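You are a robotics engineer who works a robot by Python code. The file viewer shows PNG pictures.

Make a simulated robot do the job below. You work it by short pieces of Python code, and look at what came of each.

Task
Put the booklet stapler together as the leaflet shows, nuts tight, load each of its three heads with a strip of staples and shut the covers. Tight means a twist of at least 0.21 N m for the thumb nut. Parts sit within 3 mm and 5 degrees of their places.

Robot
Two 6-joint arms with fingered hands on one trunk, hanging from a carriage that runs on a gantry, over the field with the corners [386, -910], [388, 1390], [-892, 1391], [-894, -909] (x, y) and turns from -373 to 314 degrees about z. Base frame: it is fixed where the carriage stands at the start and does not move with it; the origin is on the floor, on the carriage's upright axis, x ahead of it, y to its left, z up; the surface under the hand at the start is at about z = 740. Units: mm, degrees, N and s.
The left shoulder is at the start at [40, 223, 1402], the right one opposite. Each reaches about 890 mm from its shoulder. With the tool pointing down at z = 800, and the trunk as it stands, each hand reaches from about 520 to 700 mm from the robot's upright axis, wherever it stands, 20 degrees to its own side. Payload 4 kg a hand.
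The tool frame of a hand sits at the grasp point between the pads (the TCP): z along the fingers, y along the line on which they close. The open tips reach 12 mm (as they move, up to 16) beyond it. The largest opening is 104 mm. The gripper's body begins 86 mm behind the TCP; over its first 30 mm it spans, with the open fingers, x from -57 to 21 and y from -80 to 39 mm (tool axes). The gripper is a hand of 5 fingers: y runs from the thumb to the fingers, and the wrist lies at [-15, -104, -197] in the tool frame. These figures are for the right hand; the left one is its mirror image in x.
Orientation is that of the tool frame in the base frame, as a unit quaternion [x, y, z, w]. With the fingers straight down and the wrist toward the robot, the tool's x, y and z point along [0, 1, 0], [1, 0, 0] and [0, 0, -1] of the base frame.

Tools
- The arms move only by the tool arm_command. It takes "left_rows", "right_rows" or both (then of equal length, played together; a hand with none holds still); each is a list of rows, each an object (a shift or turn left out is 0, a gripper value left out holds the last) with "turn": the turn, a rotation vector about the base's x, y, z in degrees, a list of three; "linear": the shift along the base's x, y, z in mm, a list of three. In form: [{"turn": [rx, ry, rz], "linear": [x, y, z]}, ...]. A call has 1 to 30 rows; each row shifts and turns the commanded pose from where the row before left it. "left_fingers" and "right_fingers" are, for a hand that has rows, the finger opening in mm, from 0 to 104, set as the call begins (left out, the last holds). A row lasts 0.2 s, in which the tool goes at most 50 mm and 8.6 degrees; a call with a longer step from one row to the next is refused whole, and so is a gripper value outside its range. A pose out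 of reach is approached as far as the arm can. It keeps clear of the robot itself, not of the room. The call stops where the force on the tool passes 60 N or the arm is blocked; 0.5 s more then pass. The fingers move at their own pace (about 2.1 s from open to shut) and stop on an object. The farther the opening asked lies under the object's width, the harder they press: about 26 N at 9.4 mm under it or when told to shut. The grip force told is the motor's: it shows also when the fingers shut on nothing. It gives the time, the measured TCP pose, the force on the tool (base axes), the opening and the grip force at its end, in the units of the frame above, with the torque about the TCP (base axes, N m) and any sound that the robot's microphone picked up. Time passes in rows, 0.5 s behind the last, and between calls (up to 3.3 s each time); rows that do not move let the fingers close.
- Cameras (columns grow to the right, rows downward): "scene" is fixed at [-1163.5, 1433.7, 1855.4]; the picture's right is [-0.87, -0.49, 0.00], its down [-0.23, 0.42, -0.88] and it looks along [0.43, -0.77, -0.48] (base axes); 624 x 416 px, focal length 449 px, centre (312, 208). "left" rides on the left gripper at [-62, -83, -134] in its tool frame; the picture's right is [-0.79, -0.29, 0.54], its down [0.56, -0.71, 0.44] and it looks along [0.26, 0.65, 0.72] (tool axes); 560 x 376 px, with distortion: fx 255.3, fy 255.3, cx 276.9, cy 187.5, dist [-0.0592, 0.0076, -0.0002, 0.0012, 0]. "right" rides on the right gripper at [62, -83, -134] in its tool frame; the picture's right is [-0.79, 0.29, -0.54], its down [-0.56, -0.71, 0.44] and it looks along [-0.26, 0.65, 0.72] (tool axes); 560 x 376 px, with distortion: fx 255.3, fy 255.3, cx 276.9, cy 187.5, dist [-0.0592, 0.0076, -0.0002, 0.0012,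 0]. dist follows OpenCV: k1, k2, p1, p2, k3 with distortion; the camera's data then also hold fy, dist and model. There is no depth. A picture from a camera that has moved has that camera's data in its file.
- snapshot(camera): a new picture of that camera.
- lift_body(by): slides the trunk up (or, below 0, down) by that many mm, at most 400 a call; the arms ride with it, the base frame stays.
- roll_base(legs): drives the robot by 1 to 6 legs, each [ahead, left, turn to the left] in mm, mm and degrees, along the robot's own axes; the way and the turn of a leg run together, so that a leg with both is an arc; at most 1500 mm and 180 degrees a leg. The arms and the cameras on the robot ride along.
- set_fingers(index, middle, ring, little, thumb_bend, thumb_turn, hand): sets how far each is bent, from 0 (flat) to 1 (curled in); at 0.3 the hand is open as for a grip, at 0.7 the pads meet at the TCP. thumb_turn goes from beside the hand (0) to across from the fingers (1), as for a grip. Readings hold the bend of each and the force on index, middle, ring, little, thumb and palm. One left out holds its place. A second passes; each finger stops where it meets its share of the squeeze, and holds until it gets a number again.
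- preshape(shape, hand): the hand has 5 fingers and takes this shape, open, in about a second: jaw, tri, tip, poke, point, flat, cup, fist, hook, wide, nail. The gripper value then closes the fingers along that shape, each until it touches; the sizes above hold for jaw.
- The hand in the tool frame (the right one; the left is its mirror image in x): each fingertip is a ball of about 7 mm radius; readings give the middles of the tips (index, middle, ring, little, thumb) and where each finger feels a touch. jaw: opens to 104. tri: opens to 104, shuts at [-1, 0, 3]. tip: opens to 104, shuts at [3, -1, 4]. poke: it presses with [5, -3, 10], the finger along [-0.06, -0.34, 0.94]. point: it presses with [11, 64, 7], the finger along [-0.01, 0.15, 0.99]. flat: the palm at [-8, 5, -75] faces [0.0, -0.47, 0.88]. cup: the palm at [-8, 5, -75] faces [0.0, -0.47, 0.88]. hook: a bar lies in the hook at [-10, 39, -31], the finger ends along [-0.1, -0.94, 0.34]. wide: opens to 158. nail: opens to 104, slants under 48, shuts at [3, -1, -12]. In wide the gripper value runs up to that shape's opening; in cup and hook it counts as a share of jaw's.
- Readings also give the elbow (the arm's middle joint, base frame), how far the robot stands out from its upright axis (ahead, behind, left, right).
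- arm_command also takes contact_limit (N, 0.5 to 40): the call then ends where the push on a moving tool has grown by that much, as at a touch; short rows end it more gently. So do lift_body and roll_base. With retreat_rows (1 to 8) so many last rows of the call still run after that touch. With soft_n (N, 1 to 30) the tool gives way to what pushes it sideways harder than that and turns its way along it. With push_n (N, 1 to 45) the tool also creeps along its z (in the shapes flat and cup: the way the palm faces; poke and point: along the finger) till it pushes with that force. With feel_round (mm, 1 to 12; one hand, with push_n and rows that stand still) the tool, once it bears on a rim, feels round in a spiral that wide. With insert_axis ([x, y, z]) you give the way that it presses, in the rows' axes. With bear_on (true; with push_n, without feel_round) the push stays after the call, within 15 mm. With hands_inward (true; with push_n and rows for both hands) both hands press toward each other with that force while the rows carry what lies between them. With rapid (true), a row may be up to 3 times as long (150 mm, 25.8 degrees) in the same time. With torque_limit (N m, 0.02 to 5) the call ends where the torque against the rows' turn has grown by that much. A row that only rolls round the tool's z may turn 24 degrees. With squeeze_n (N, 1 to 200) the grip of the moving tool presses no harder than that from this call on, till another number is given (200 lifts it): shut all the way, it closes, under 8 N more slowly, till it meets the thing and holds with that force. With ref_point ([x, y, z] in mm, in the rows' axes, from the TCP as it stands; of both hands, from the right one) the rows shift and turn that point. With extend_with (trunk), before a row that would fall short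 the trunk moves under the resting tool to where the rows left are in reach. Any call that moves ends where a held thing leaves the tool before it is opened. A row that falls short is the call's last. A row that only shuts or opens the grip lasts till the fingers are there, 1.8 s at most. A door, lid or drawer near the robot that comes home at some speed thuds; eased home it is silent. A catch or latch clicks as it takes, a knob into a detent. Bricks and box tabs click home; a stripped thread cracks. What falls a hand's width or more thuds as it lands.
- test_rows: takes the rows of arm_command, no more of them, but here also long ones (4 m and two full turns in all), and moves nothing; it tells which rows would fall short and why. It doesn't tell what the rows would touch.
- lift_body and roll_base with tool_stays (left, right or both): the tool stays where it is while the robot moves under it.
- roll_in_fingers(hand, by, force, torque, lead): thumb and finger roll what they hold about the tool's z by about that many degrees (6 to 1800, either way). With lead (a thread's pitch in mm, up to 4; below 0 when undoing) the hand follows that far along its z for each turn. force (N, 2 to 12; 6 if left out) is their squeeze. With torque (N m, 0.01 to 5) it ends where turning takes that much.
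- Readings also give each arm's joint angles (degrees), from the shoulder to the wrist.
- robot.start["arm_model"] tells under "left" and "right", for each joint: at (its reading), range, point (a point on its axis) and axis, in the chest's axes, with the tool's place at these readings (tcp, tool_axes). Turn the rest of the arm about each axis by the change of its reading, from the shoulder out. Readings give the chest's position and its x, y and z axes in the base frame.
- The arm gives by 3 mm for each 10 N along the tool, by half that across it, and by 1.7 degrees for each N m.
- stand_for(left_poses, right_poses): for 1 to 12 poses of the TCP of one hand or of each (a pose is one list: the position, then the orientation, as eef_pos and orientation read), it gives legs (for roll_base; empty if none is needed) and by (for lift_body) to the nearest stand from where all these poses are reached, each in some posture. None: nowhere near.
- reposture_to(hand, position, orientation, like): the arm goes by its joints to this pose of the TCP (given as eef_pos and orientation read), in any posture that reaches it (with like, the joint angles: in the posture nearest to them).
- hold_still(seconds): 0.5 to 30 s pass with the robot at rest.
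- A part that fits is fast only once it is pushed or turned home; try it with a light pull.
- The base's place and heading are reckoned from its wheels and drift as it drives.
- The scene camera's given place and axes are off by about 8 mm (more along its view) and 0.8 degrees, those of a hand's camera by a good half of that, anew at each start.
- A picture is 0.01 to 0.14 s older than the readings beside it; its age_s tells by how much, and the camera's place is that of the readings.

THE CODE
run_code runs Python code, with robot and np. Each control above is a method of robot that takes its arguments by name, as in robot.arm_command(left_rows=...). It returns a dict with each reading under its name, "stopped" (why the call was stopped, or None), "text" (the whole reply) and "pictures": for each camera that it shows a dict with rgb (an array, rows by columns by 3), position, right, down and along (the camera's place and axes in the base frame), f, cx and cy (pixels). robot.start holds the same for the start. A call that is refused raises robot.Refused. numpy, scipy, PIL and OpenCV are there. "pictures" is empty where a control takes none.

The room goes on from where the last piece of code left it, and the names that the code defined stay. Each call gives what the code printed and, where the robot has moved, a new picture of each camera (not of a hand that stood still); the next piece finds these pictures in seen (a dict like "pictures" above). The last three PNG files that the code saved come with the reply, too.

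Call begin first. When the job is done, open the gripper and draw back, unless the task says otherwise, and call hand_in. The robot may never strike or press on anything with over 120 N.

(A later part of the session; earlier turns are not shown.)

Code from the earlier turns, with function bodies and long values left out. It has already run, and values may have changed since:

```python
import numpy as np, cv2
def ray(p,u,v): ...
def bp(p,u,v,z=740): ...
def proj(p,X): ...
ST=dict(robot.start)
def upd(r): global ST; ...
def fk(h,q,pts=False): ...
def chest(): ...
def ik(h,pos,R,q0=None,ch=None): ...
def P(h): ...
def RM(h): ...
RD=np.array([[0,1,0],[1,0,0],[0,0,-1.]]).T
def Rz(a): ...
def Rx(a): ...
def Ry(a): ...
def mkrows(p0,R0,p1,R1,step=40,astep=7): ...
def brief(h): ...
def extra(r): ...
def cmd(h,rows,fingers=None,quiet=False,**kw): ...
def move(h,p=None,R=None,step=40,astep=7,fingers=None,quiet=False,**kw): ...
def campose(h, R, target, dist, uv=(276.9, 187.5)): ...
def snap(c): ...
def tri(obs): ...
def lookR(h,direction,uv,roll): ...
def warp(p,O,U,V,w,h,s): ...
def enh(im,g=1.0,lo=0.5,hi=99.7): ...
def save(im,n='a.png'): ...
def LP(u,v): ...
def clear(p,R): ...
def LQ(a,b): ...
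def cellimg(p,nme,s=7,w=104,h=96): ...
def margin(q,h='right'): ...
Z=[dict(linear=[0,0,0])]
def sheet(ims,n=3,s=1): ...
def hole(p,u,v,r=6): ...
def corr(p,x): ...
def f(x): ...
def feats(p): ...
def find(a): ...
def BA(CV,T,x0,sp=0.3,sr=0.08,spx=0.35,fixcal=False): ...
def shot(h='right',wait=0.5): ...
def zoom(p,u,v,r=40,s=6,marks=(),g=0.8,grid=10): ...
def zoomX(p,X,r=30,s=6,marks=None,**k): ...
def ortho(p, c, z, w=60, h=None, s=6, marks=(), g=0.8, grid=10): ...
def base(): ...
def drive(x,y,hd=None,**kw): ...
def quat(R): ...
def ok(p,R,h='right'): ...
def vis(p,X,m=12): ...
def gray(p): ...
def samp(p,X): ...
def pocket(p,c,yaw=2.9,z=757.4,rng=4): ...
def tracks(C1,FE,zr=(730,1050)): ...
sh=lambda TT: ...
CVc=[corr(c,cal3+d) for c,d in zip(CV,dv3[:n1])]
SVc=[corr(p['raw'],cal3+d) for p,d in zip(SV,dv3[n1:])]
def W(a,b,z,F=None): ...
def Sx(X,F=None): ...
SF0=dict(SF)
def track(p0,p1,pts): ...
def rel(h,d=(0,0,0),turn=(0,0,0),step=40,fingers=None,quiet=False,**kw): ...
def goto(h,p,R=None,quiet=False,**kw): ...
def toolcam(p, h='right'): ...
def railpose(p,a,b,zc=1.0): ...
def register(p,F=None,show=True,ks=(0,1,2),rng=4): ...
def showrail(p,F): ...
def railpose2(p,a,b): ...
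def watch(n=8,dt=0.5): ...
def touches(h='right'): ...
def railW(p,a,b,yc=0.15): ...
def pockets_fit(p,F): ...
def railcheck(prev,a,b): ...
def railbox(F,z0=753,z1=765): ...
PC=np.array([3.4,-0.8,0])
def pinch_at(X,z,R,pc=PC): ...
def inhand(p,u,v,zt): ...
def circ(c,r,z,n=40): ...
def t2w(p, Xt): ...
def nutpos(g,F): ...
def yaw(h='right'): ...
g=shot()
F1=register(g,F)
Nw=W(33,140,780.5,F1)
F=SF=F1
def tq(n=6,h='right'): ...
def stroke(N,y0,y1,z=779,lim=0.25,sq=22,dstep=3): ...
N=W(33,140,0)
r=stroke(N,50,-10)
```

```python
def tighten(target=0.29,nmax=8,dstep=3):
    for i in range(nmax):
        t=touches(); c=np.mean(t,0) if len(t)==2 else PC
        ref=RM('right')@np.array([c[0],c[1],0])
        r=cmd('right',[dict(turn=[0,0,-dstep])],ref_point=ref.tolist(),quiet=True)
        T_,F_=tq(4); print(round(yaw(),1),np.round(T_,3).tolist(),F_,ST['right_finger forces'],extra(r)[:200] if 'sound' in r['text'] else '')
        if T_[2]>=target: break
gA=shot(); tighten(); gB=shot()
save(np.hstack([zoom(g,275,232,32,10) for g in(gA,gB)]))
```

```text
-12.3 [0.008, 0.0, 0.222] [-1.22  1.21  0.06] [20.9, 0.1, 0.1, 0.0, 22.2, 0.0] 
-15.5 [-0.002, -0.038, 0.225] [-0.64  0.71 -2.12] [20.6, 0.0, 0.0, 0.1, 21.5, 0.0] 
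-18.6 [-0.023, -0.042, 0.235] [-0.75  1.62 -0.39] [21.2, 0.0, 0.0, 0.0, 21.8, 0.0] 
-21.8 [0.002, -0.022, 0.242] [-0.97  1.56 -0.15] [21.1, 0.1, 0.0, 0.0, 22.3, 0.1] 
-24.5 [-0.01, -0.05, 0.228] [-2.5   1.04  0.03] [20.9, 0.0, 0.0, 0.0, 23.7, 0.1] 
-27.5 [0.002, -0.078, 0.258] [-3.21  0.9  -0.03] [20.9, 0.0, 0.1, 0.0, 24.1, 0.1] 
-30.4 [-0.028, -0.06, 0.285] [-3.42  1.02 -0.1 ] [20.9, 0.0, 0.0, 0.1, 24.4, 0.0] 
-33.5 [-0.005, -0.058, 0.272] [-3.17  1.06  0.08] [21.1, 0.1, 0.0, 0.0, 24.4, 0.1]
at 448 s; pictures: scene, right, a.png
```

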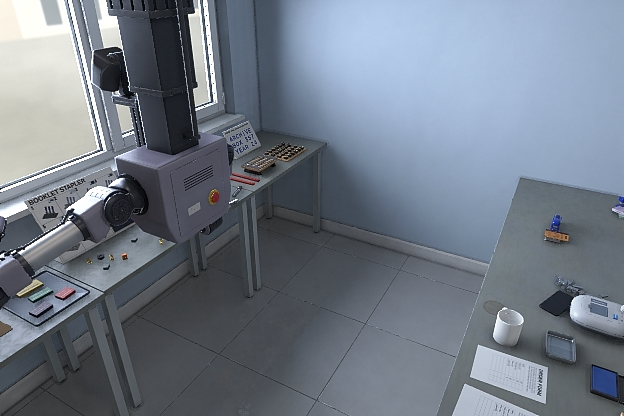

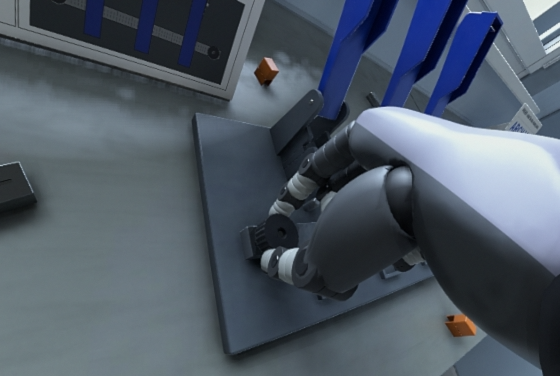

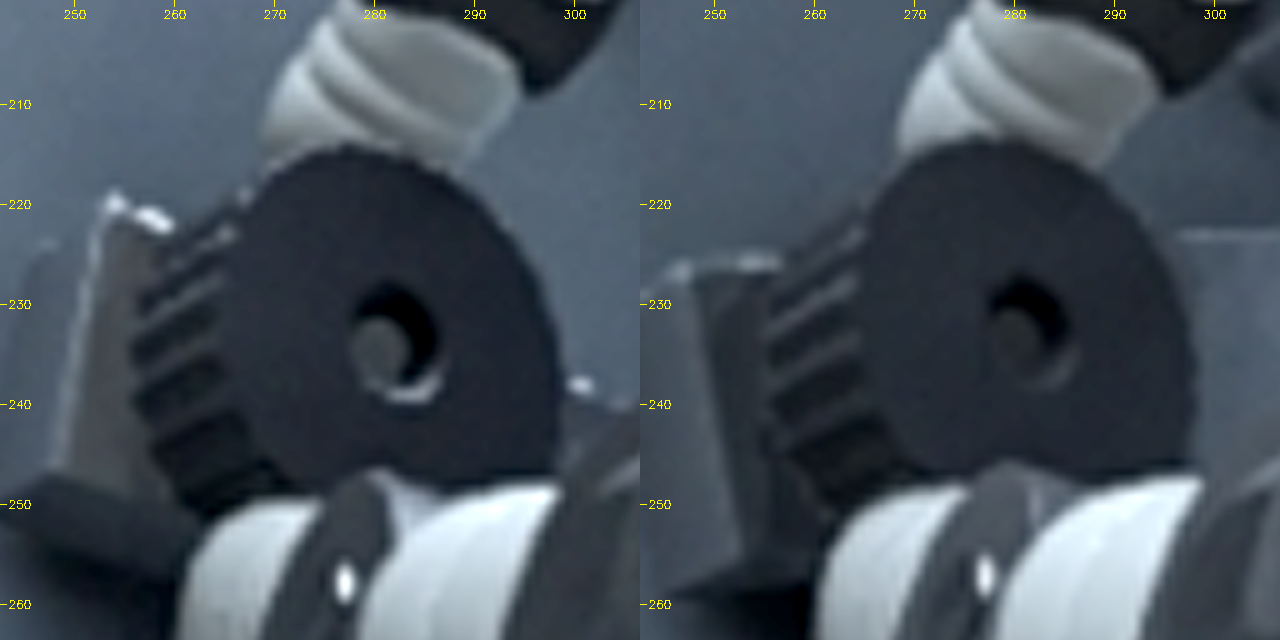

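```python
rel('right',[-0.6,0.2,0],quiet=True)
tighten(0.295,5,4)
cmd('right',Z*2,42); rel('right',[0,0,35],step=10); print(tq(3))
```

```text
-37.5 [-0.04, -0.103, 0.275] [-1.5  -0.37 -0.1 ] [22.5, 0.0, 0.0, 0.1, 23.6, 0.1] 
-41.3 [-0.012, -0.092, 0.3] [-0.87  1.5   0.09] [22.3, 0.0, 0.0, 0.0, 23.8, 0.0] 
right t=456.1 p=[354.9 177.2 777.5] F=[-0.4, 0.5, -0.2] T=[0.03, -0.05, 0.06] gap=41.3 gf=0.0 ff=[0.0, 0.0, 0.0, 0.1, 0.0, 0.1] stop=None right joints allow a turn about the tool's z of: [90.0, -130.0]
right t=457.3 p=[356.2 176.4 814.7] F=[-1.4, -0.2, -0.6] T=[0.0, 0.01, 0.02] gap=41.3 gf=0.0 ff=[0.0, 0.0, 0.1, 0.0, 0.1, 0.1] stop=None right joints allow a turn about the tool's z of: [100.0, -140.0]
(array([ 0.  , -0.01,  0.01]), array([-0.19, -0.02, -0.25]))
at 459 s; pictures: scene, right
```

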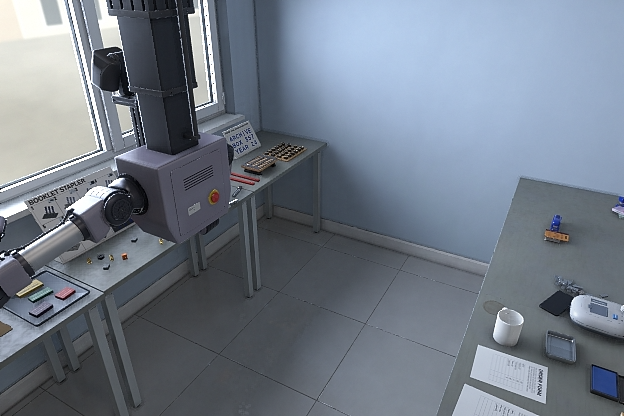

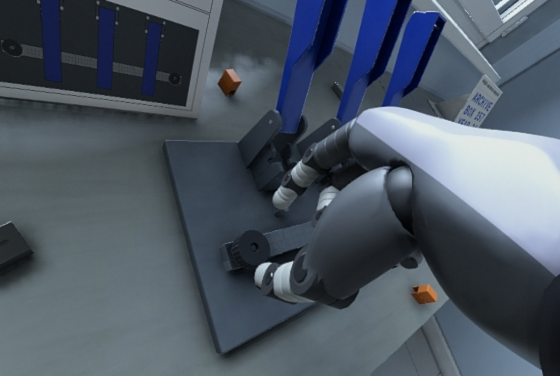

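```python
goto('right',[350,190,830],Rz(0)@RD)
drive(-160,780,0)
goto('right',[420,460,815],Rz(0)@RD); g1=shot()
R=Rz(-15)@RD
goto('right',pinch_at((406.5,493.6),790,R),R); g2=shot()
save(np.hstack([ortho(g,(406.5,493.6),755.5,50,s=10) for g in(g1,g2)]))
```

```text
right t=461.2 p=[350.4 189.  829.1] F=[-0.8, -0.6, 0.8] T=[-0.01, -0.01, 0.01] gap=41.3 gf=0.2 ff=[0.0, 0.0, 0.0, 0.1, 0.0, 0.0] stop=None err [ 0.4 -1.  -0.9] [-0.41  0.41 -0.16] []
base [-159.2   775.     -0.41] R [391.8 407.5 829.8] L [ 308.9 1194.5 1052.7] None 
right t=465.4 p=[422.  458.6 813.6] F=[0.8, 0.1, 0.1] T=[0.01, 0.01, -0.03] gap=41.3 gf=0.1 ff=[0.0, 0.0, 0.0, 0.0, 0.0, 0.0] stop=None err [ 2.  -1.4 -1.4] [0.   0.   0.08] []
right t=468.0 p=[406.7 490.2 790.8] F=[0.4, 0.1, -0.1] T=[0.02, 0.03, 0.0] gap=41.3 gf=0.0 ff=[0.1, 0.0, 0.1, 0.1, 0.0, 0.1] stop=None err [0.31 0.09 0.8 ] [ 0.07 -0.09  0.14] []
at 469 s; pictures: scene, right, left, a.png
```

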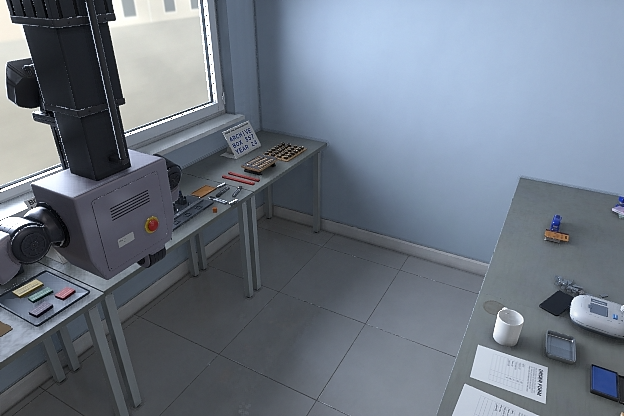

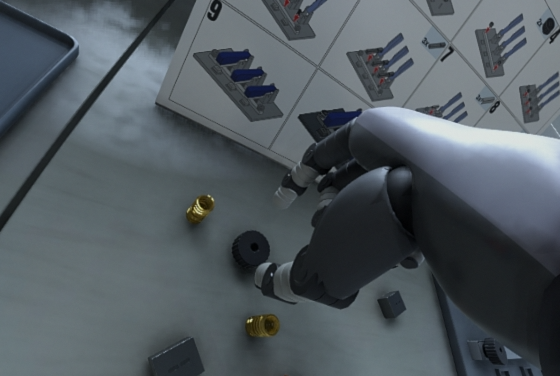

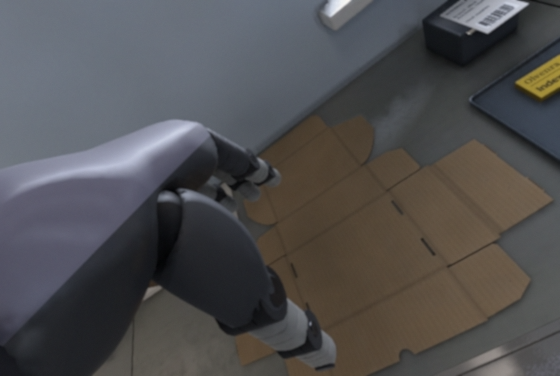

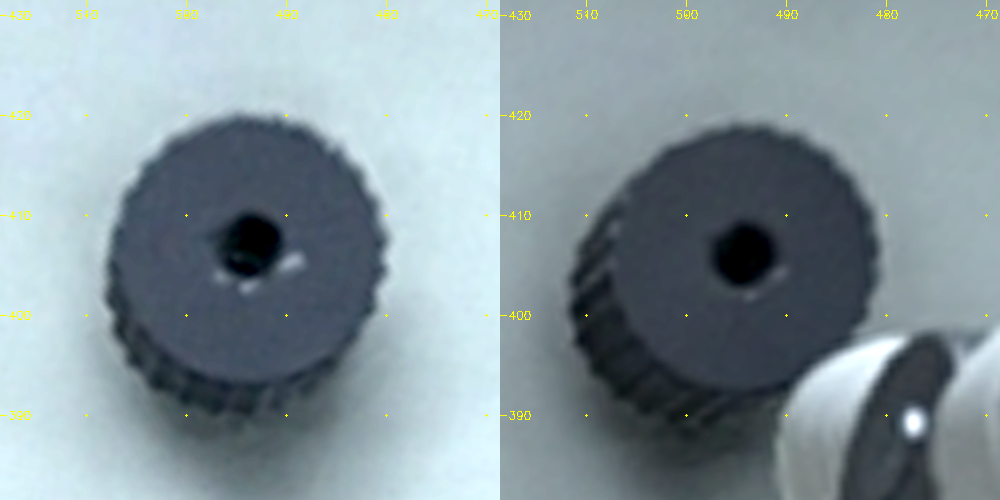

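```python
PC=np.array([3.7,-1.2,0])
goto('right',pinch_at((406.2,493.8),772,R,PC),R)
rel('right',[0,0,754-P('right')[2]],step=3,contact_limit=4)
cmd('right',Z*4,0,squeeze_n=10); print(touches())
H0=shot(); zt=H0['tp'][2]-755.5; print(zt)
rel('right',[0,0,40],step=8); rel('right',[-10,-30,40],step=20)
H1=shot(); print(touches())
drive(-170,260,0)
R=Rz(10)@RD; SF=SF0
goto('right',pinch_at(W(33,-140,0),812,R,PC),R,step=20)
g=shot(); F=register(g,SF); print(F)
save(np.hstack([zoom(a,280,230,45,7) for a in(H0,H1)]),'b.png')
save(zoom(g,250,245,50,9,marks=[[W(33,-140,779.5,F),W(33,-140,765,F)],circ(W(33,-140,0,F),2,779.5)]+railbox(F)))
```

```text
right t=469.9 p=[408.1 490.2 771.9] F=[0.4, 0.8, -0.2] T=[0.02, 0.02, 0.01] gap=41.3 gf=0.0 ff=[0.1, 0.0, 0.0, 0.0, 0.0, 0.0] stop=None err [ 1.7   0.28 -0.1 ] [0.   0.   0.05] []
right t=471.8 p=[408.  490.2 753.6] F=[0.2, -0.1, 0.1] T=[-0.01, 0.0, 0.03] gap=41.3 gf=0.1 ff=[0.1, 0.1, 0.0, 0.1, 0.0, 0.0] stop=None right joints allow a turn about the tool's z of: [100.0, -100.0]
right t=473.9 p=[407.8 490.2 753.6] F=[0.1, -0.5, 0.7] T=[0.02, -0.01, -0.03] gap=21.7 gf=9.9 ff=[8.6, 0.0, 0.0, 0.0, 8.7, 0.0] stop=None right joints allow a turn about the tool's z of: [100.0, -100.0]
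[array([ 6.4, 11.6,  4.2]), array([ -1.5, -12.9,   3.4])]
-2.0
right t=475.8 p=[408.7 491.5 793.3] F=[-0.8, 0.1, 0.0] T=[-0.01, -0.02, 0.01] gap=22.5 gf=10.6 ff=[8.9, 0.1, 0.0, 0.1, 8.9, 0.0] stop=None right joints allow a turn about the tool's z of: [110.0, -120.0]
right t=477.0 p=[397.6 459.9 832.9] F=[0.1, -0.1, 0.1] T=[-0.04, -0.03, 0.03] gap=22.9 gf=10.8 ff=[9.0, 0.1, 0.1, 0.0, 9.0, 0.0] stop=None right joints allow a turn about the tool's z of: [140.0, -140.0]
[array([ 7.3, 12.2,  3.8]), array([ -0.1, -14. ,   3.2])]
base [-168.7   258.9    -0.12] R [389.3 -53.4 833.5] L [ 296.1  680.9 1052.1] None 
right t=483.5 p=[ 372.9 -102.1  811.5] F=[-0.3, 0.0, 0.0] T=[0.0, 0.03, -0.03] gap=20.9 gf=10.8 ff=[8.6, 0.0, 0.0, 0.0, 8.5, 0.0] stop=None err [ 0.06  0.15 -0.5 ] [-0.1   0.24  0.39] []
  pocket 1 [ -0.05  -0.9  758.  ] 0.8
  pocket 2 [ -0.1  -0.8 758. ] 0.64
{'o': array([331.04,  38.51,   0.  ]), 'yaw': np.float64(2.8340455448890842)}
at 484 s; pictures: scene, right, left, b.png, a.png
```

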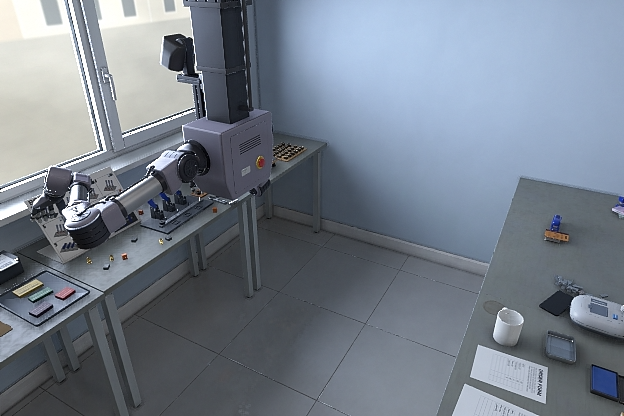

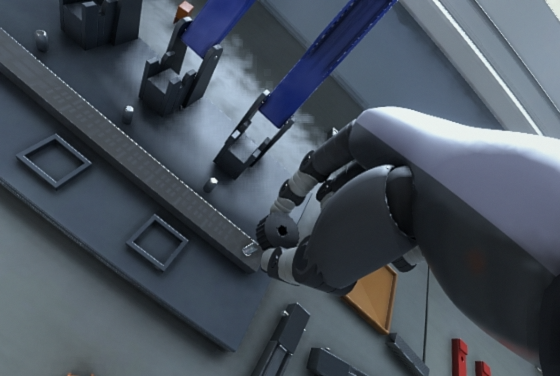

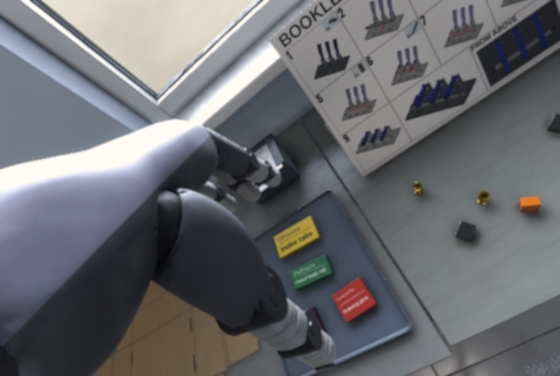

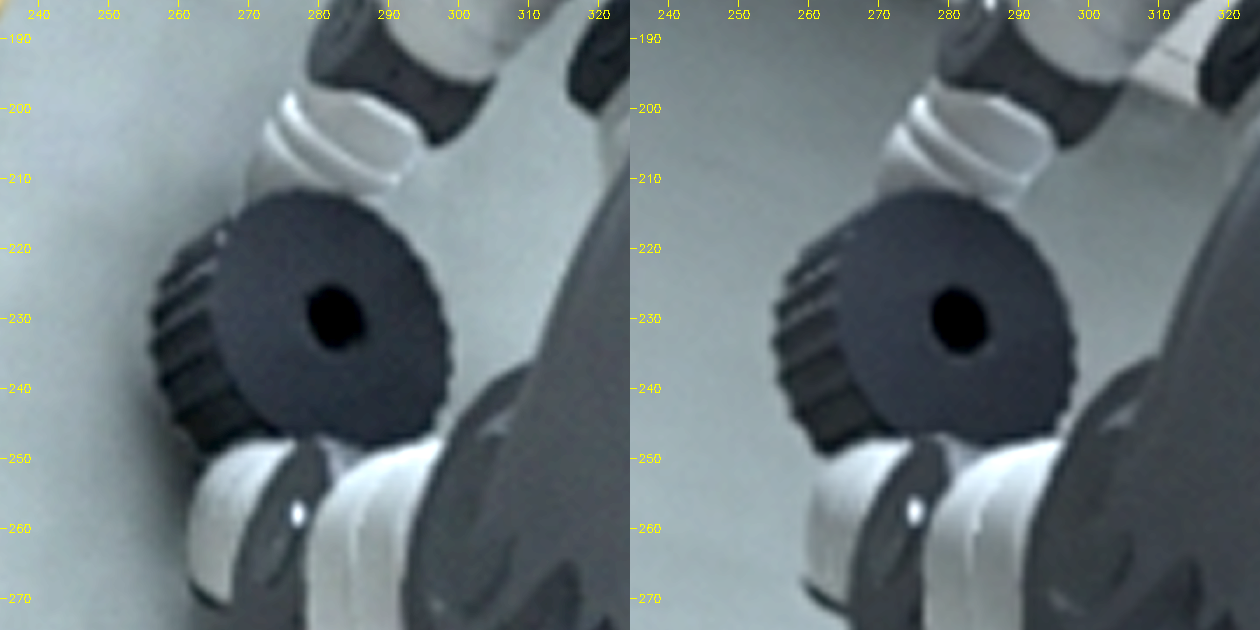

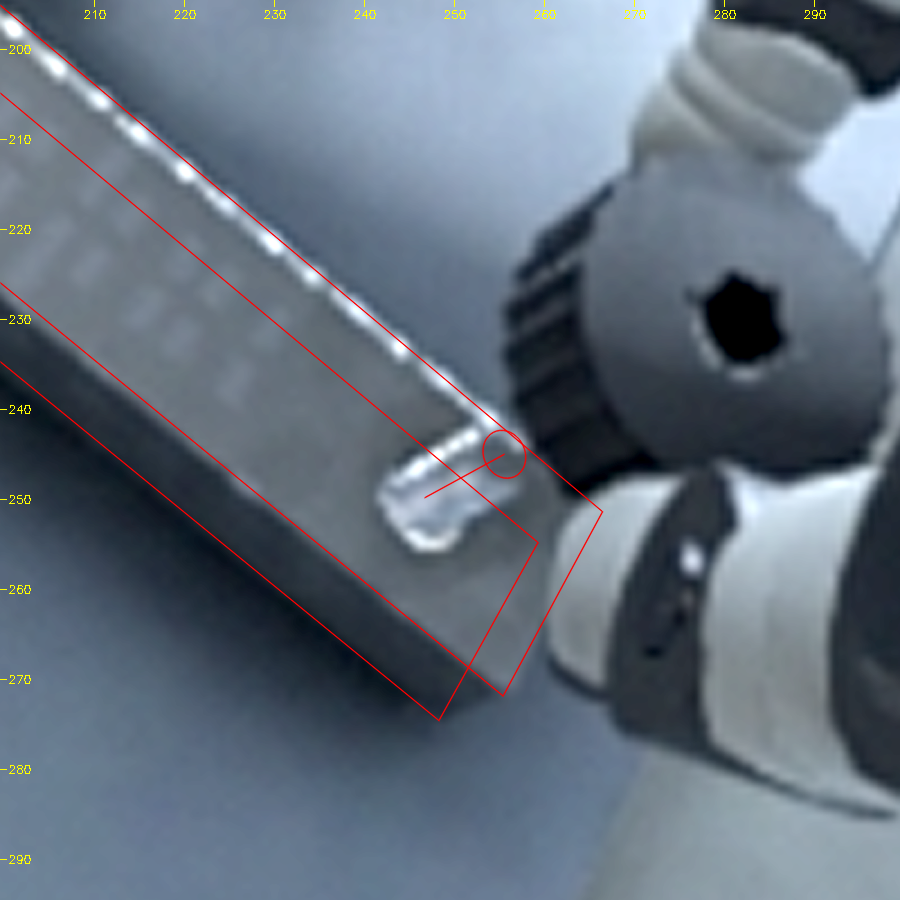

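```python
def nutpos(g,F,zt=-1.8):
    u,v=hole(g,281,230,9); nt=inhand(g,u,v+0.6,zt); Nw=t2w(g,nt); print('nut',np.round((u,v),1),nt,Sx(Nw,F)); return Nw
Nw=nutpos(g,F); e=W(33,-140,0,F)-Nw; e[2]=-12
rel('right',e,step=6)
g=shot(); F=register(g,F); Nw=nutpos(g,F); e=W(33,-140,0,F)-Nw; e[2]=0; print(e)
rel('right',e*0.8,quiet=True)
r=rel('right',[0,0,-22],step=1,contact_limit=3)
g=shot(); F=register(g,F) or F; Nw=nutpos(g,F); print(ST.get('right_mean force'),touches())
save(zoom(g,265,240,40,11,marks=[[W(33,-140,779.5,F),W(33,-140,765,F)],circ(Nw,13.3,Nw[2])]+railbox(F)))
```

```text
nut [281.9 231. ] [ 2.96 -0.82 -1.8 ] [  33.38 -140.88  813.26]
right t=485.0 p=[ 372.9 -100.8  799.4] F=[0.2, 0.2, -0.4] T=[0.0, -0.01, 0.02] gap=22.0 gf=10.1 ff=[8.8, 0.0, 0.1, 0.0, 8.9, 0.0] stop=None right joints allow a turn about the tool's z of: [160.0, -100.0]
  pocket 1 [  0.1   0.1 758. ] 0.78
  pocket 2 [  0.05   0.35 758.  ] 0.67
nut [281.4 229.8] [ 3.56 -0.25 -1.8 ] [  34.07 -139.83  800.65]
[-1.06 -0.22  0.  ]
right t=490.7 p=[ 371.4 -101.2  783.3] F=[0.2, -1.5, -0.1] T=[-0.04, -0.03, 0.02] gap=22.8 gf=9.4 ff=[9.1, 0.0, 0.0, 0.0, 8.7, 0.0] stop=stopped in row 21 (right hand): the force on the tool changed by as much as was asked; the commanded pose now lies on the row's line, as far along as the tool got right joints allow a turn about the tool's z of: [150.0, -90.0] | stopped in row 21 (right hand): the force on the tool changed by as much as was asked; the commanded pose now lies on the row's line, as far along as the tool got
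  pocket 2 [  0.85   0.9  758.  ] 0.66
nut [282.7 232. ] [ 2.17 -1.12 -1.8 ] [  32.44 -140.89  784.71]
[0.72, -1.58, 0.81] [array([ 7. , 10.7,  4.5]), array([ -0.3, -14.7,   1.8])]
at 491 s; pictures: scene, right, a.png
```

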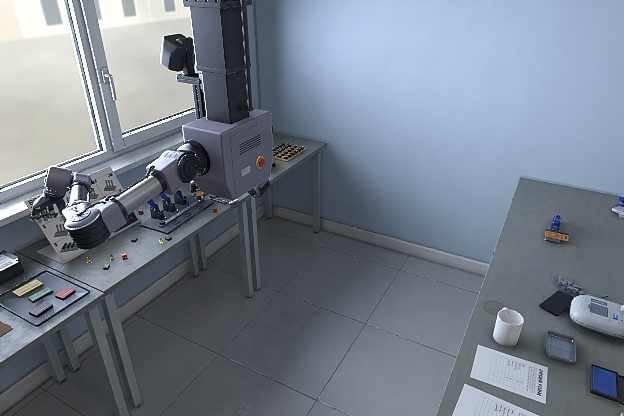

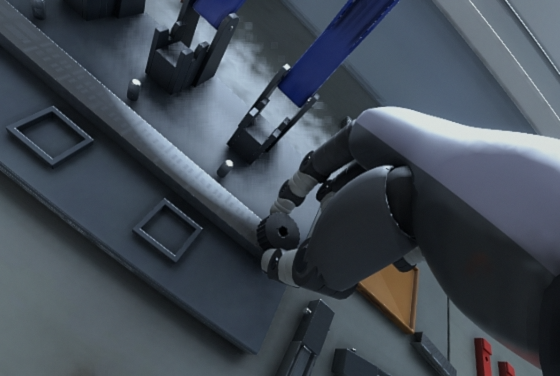

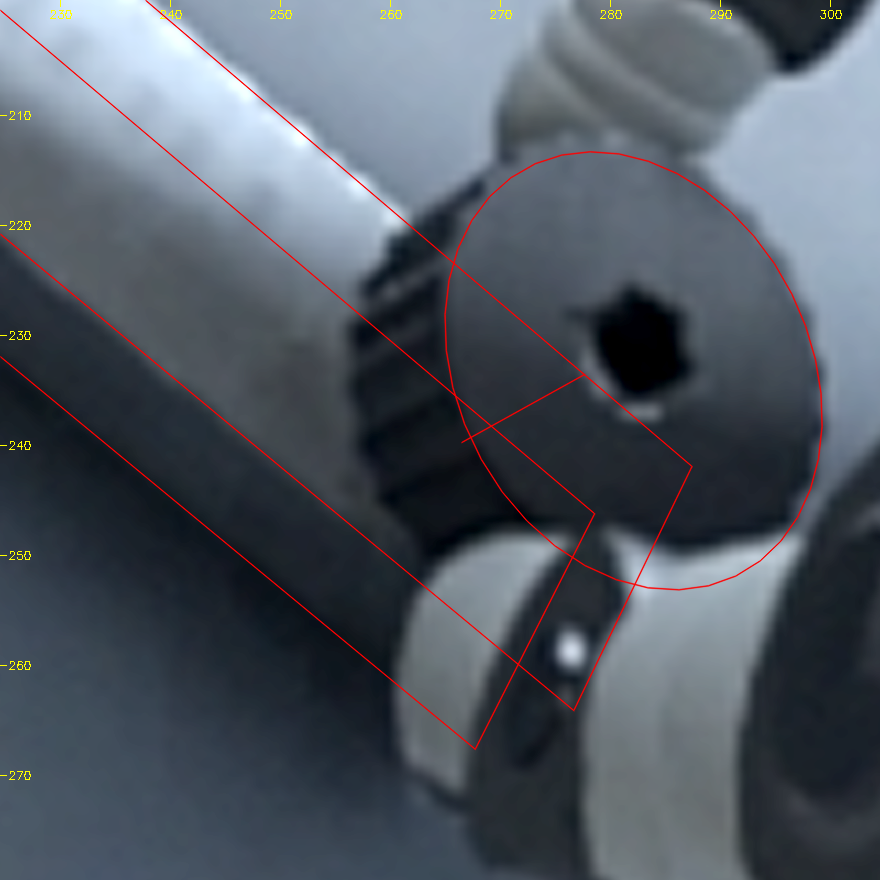

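```python
SF=F
NR=P('right')+RM('right')@np.array([3.0,-1.5,0]); print(NR,W(33,-140,0))
NR=(NR+W(33,-140,NR[2]))/2
def turn_cw(deg,lim=0.15,dz=-0.3,dstep=6):
    t=touches(); c=np.mean(t,0) if len(t)==2 else PC
    ref=RM('right')@np.array([c[0],c[1],0]); n=int(round(deg/dstep))
    return cmd('right',[dict(turn=[0,0,-deg/n],linear=[0,0,dz/n])]*n,ref_point=ref.tolist(),torque_limit=lim,quiet=True)
def regrip(N,y0,z,sq=10):
    cmd('right',Z,36,quiet=True)
    d=y0-yaw(); n=int(np.ceil(abs(d)/7.5)); ref=RM('right')@PC
    cmd('right',[dict(turn=[0,0,d/n])]*n,ref_point=ref.tolist(),quiet=True)
    R=Rz(y0)@RD; goto('right',pinch_at(N,z,R,PC),R,quiet=True)
    cmd('right',Z*2,0,squeeze_n=sq,quiet=True)
r=turn_cw(35); print(brief('right'))
tot=35
for i in range(8):
    regrip(NR,55,782.5-tot/360*0.8); r=turn_cw(80); tot+=55-yaw(); print(round(tot),brief('right')[:150])
    if r['stopped'] or 'reach' in r['text']: print(r['text']); break
g=shot(); save(zoom(g,275,235,35,11))
```

```text
[369.38 -98.52 783.3 ] [371.74 -98.54   0.  ]
right t=492.8 p=[ 370.2 -101.7  782.6] F=[1.2, -0.5, 1.8] T=[0.0, -0.04, 0.04] gap=22.5 gf=10.2 ff=[10.3, 0.0, 0.0, 0.0, 8.7, 0.0] stop=None
115 right t=503.2 p=[ 370.4 -102.5  781.2] F=[0.4, 1.9, -0.8] T=[0.0, 0.01, 0.02] gap=21.8 gf=10.0 ff=[8.4, 0.1, 0.0, 0.1, 9.3, 0.0] stop=None
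195 right t=513.3 p=[ 370.9 -104.   782.5] F=[-1.2, -0.9, 0.3] T=[0.02, 0.05, 0.02] gap=22.1 gf=10.1 ff=[8.1, 0.0, 0.0, 0.0, 9.3, 0.1] stop=None
275 right t=523.8 p=[ 370.4 -102.7  783.6] F=[-1.2, -2.1, -0.1] T=[0.02, 0.03, 0.02] gap=22.5 gf=10.0 ff=[8.4, 0.1, 0.1, 0.0, 8.2, 0.0] stop=None
355 right t=534.8 p=[ 370.1 -102.2  783.3] F=[-1.7, -1.3, 0.2] T=[-0.01, -0.01, 0.01] gap=22.0 gf=10.2 ff=[8.0, 0.0, 0.0, 0.0, 9.3, 0.0] stop=None
435 right t=546.8 p=[ 370.7 -103.5  781.9] F=[-4.7, -2.7, -0.5] T=[0.0, 0.03, 0.06] gap=22.3 gf=10.1 ff=[6.7, 0.0, 0.1, 0.1, 11.4, 0.0] stop=None
515 right t=559.0 p=[ 370.4 -102.2  782.2] F=[-2.9, -1.4, -1.5] T=[-0.03, -0.01, 0.04] gap=23.2 gf=9.6 ff=[7.8, 0.0, 0.0, 0.0, 9.9, 0.0] stop=None
595 right t=570.1 p=[ 371.6 -104.3  781.4] F=[-2.4, -2.1, 0.5] T=[-0.01, 0.0, 0.0] gap=19.5 gf=7.6 ff=[8.6, 0.1, 0.1, 0.1, 9.7, 0.1] stop=None
675 right t=580.7 p=[ 368.7 -102.6  781.1] F=[-1.0, 0.8, 0.2] T=[0.02, -0.05, 0.04] gap=20.2 gf=9.7 ff=[9.6, 0.1, 0.0, 0.1, 9.4, 0.0] stop=None
at 581 s; pictures: scene, right, a.png
```

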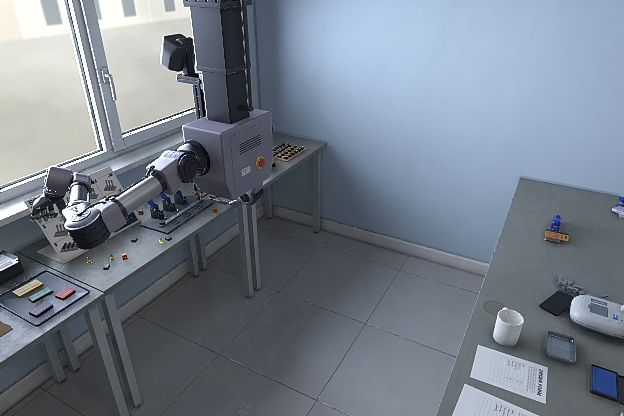

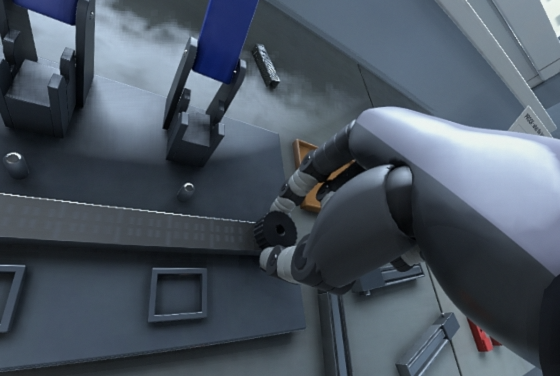

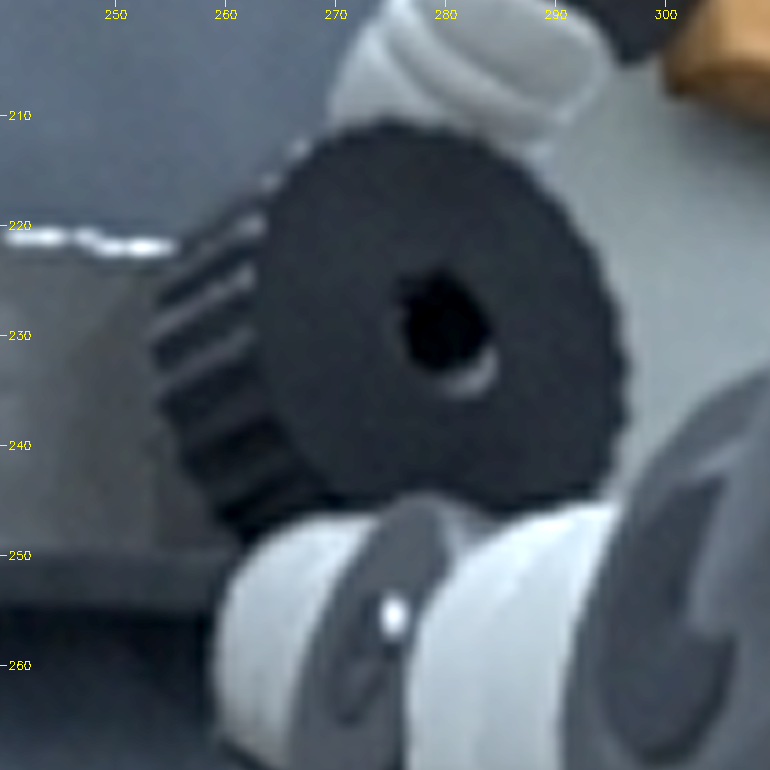

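```python
NR=NR+[-0.5,-0.3,0]
for i in range(16):
    regrip(NR,55,max(779,782.5-tot/360*0.9)); r=turn_cw(80,lim=0.13); tot+=55-yaw(); print(round(tot),brief('right')[:170])
    if r['stopped'] or 'reach' in r['text'] or ST['right_ft_torque'][2]>0.1: print(extra(r)); break
print(tq(4))
g=shot(); save(zoom(g,275,235,35,11))
```

```text
755 right t=591.2 p=[ 369.4 -102.   778.2] F=[-2.1, -0.9, -0.2] T=[0.0, -0.01, 0.04] gap=21.8 gf=9.8 ff=[7.9, 0.0, 0.0, 0.0, 11.0, 0.0] stop=None
835 right t=602.2 p=[ 369.6 -101.8  781. ] F=[-1.6, -0.3, -0.5] T=[0.02, -0.02, 0.02] gap=23.8 gf=8.1 ff=[7.2, 0.0, 0.0, 0.0, 8.9, 0.0] stop=None
915 right t=613.1 p=[ 369.6 -102.4  780. ] F=[-1.8, 1.4, 0.4] T=[0.01, 0.01, 0.02] gap=24.4 gf=10.3 ff=[7.7, 0.0, 0.0, 0.1, 9.6, 0.1] stop=None
995 right t=623.4 p=[ 369.6 -103.6  778.7] F=[-1.3, -1.9, 0.6] T=[0.0, 0.03, -0.02] gap=24.1 gf=10.4 ff=[7.6, 0.1, 0.0, 0.0, 9.9, 0.0] stop=None
1074 right t=633.3 p=[ 370.  -103.3  781.5] F=[1.4, -1.6, 0.4] T=[-0.01, -0.03, 0.0] gap=21.2 gf=5.2 ff=[9.5, 0.0, 0.1, 0.0, 9.1, 0.0] stop=None
1154 right t=644.2 p=[ 370.5 -103.2  779.2] F=[0.1, -2.1, -2.3] T=[-0.04, -0.01, 0.04] gap=23.8 gf=9.6 ff=[8.3, 0.0, 0.1, 0.1, 8.6, 0.0] stop=None
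1234 right t=655.2 p=[ 371.2 -102.9  780.8] F=[0.4, -0.7, 0.0] T=[0.0, 0.0, 0.02] gap=20.2 gf=10.0 ff=[9.4, 0.0, 0.0, 0.0, 9.0, 0.1] stop=None
1314 right t=665.3 p=[ 370.8 -103.   781.2] F=[-2.3, 1.9, -1.1] T=[0.02, 0.01, 0.0] gap=21.7 gf=10.0 ff=[8.7, 0.0, 0.0, 0.1, 10.3, 0.1] stop=None
1394 right t=675.9 p=[ 370.2 -101.9  779.8] F=[0.2, -3.1, -1.2] T=[-0.02, -0.02, 0.03] gap=21.3 gf=10.1 ff=[8.3, 0.0, 0.1, 0.0, 8.3, 0.0] stop=None
1475 right t=686.9 p=[ 368.4 -102.2  779.7] F=[2.0, 3.3, -0.5] T=[0.0, -0.02, 0.03] gap=21.3 gf=9.9 ff=[9.4, 0.0, 0.1, 0.0, 8.2, 0.0] stop=None
1534 right t=698.0 p=[ 372.4 -100.2  778. ] F=[-1.1, 1.8, -0.2] T=[0.02, -0.03, 0.15] gap=22.3 gf=9.8 ff=[10.2, 0.1, 0.1, 0.0, 10.8, 0.0] stop=stopped in row 11 (right hand): 
right joints allow a turn about the tool's z of: [140.0, -100.0] | stopped in row 11 (right hand): the torque grew by the amount asked; the commanded pose is now the measured one
(array([0.01, 0.01, 0.13]), array([-1.25,  1.55,  0.48]))
at 700 s; pictures: scene, right, a.png
```

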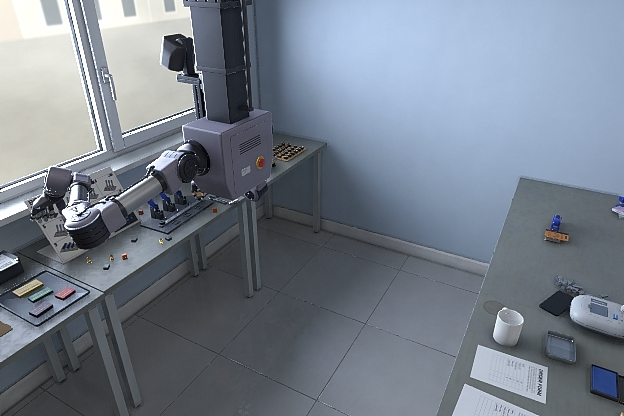

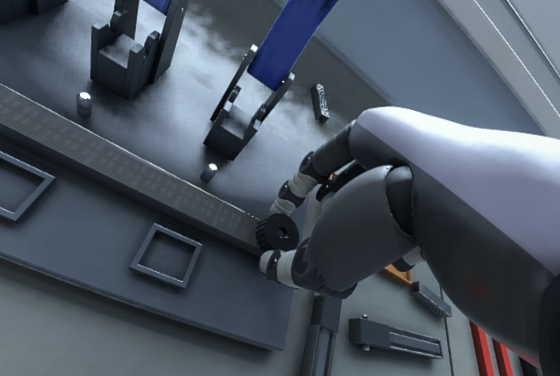

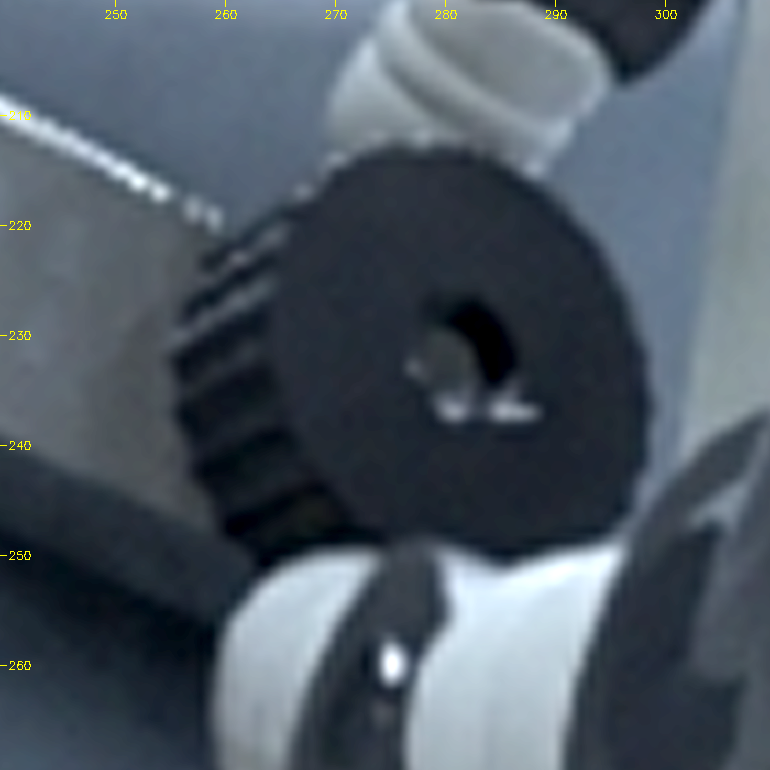

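```python
regrip(NR,55,778.5,22); print(tq(2))
r=turn_cw(30,lim=0.24,dz=0,dstep=3); print(brief('right'),yaw())
tighten(0.295,14,5)
g=shot(); save(zoom(g,275,235,35,11))
```

```text
(array([ 0.01, -0.03, -0.06]), array([-1.45, -0.21, -0.11]))
right t=711.2 p=[ 373.4 -101.6  777.5] F=[-2.3, -1.8, 2.1] T=[0.0, -0.01, 0.26] gap=19.0 gf=22.1 ff=[22.5, 0.0, 0.1, 0.0, 24.5, 0.0] stop=None 25.32066515236146
20.5 [0.0, -0.008, 0.235] [-0.58 -1.79  2.31] [23.0, 0.0, 0.0, 0.0, 24.9, 0.0] 
15.1 [0.01, 0.015, 0.252] [ 0.14 -2.88  2.37] [23.3, 0.0, 0.0, 0.0, 25.0, 0.1] 
10.3 [0.01, 0.0, 0.27] [ 0.67 -2.56  0.33] [23.5, 0.1, 0.1, 0.1, 24.6, 0.1] 
5.6 [0.005, 0.002, 0.283] [ 1.05 -2.87  0.04] [23.5, 0.0, 0.1, 0.1, 24.4, 0.0] 
0.4 [0.02, 0.018, 0.302] [-0.42 -3.38  0.47] [23.3, 0.0, 0.0, 0.1, 25.4, 0.0]
at 725 s; pictures: scene, right, a.png
```

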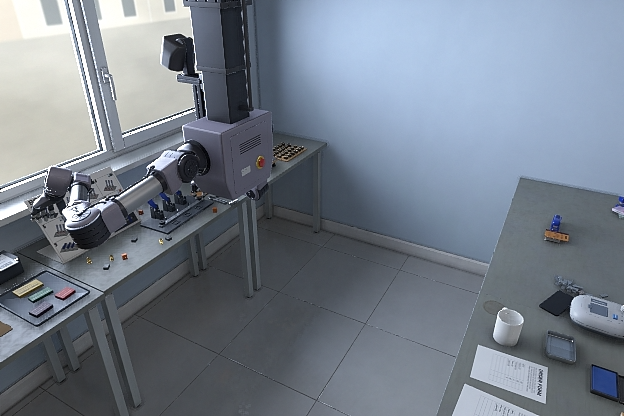

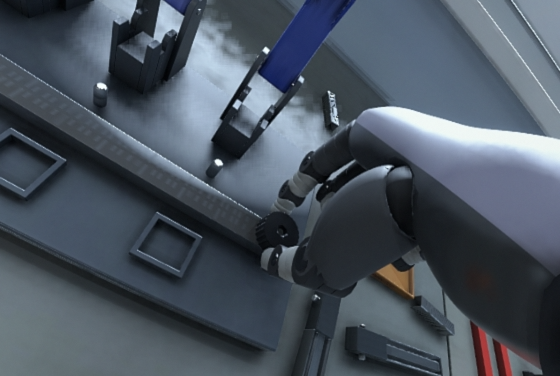

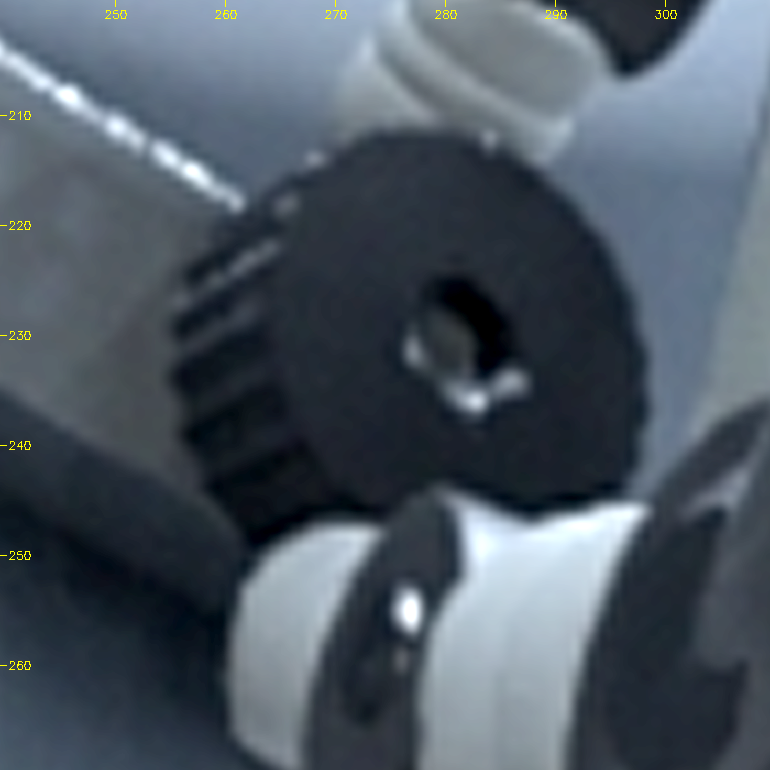

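```python
cmd('right',Z*2,42); rel('right',[0,0,20],step=10,quiet=True); rel('right',[-20,0,35],step=20)
ALL=CVc+SVc
def best(X,n=4,L=None,m=22):
    L=ALL if L is None else L
    c=[(np.linalg.norm(p['position']-X),i) for i,p in enumerate(L) if vis(p,X,m)]
    return [i for _,i in sorted(c)[:n]]
ims=[]
for c in((329,526),(392,322),(266,240)):
    X=np.array([*c,753.])
    for i in best(X,5):
        im=ortho(ALL[i],c,753,50,s=6); cv2.putText(im,str(i),(260,290),0,0.7,(0,255,0),2); ims.append(im); print(i,ALL[i]['position']-X)
    while len(ims)%5: ims.append(ims[0]*0)
save(sheet(ims,5))
```

```text
right t=726.4 p=[ 372.  -101.2  777.9] F=[0.6, 0.1, -0.5] T=[0.01, -0.02, 0.01] gap=42.8 gf=0.1 ff=[0.0, 0.0, 0.0, 0.0, 0.0, 0.0] stop=None right joints allow a turn about the tool's z of: [140.0, -100.0]
right t=728.3 p=[ 351.3 -101.4  830. ] F=[0.2, 1.5, -0.9] T=[-0.02, -0.01, 0.01] gap=42.8 gf=0.0 ff=[0.1, 0.1, 0.1, 0.1, 0.1, 0.1] stop=None right joints allow a turn about the tool's z of: [130.0, -110.0]
10 [-35.08 -56.56 208.46]
7 [ -74.86 -115.71  183.48]
3 [ -47.57 -141.12  216.96]
6 [-104.95  -91.66  224.69]
0 [ -55.84 -116.11  237.09]
2 [-61.32  62.08 209.84]
4 [-56.61 -29.34 220.21]
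8 [-119.79  -54.91  212.91]
0 [-118.84   87.89  237.09]
11 [-158.91  -75.73  237.18]
9 [-42.67 -23.98 209.51]
11 [-32.91   6.27 237.18]
21 [  45.33 -152.73  228.63]
20 [  68.8  -260.57  227.05]
19 [  69.32 -362.17  228.62]
at 728 s; pictures: scene, right, a.png
```

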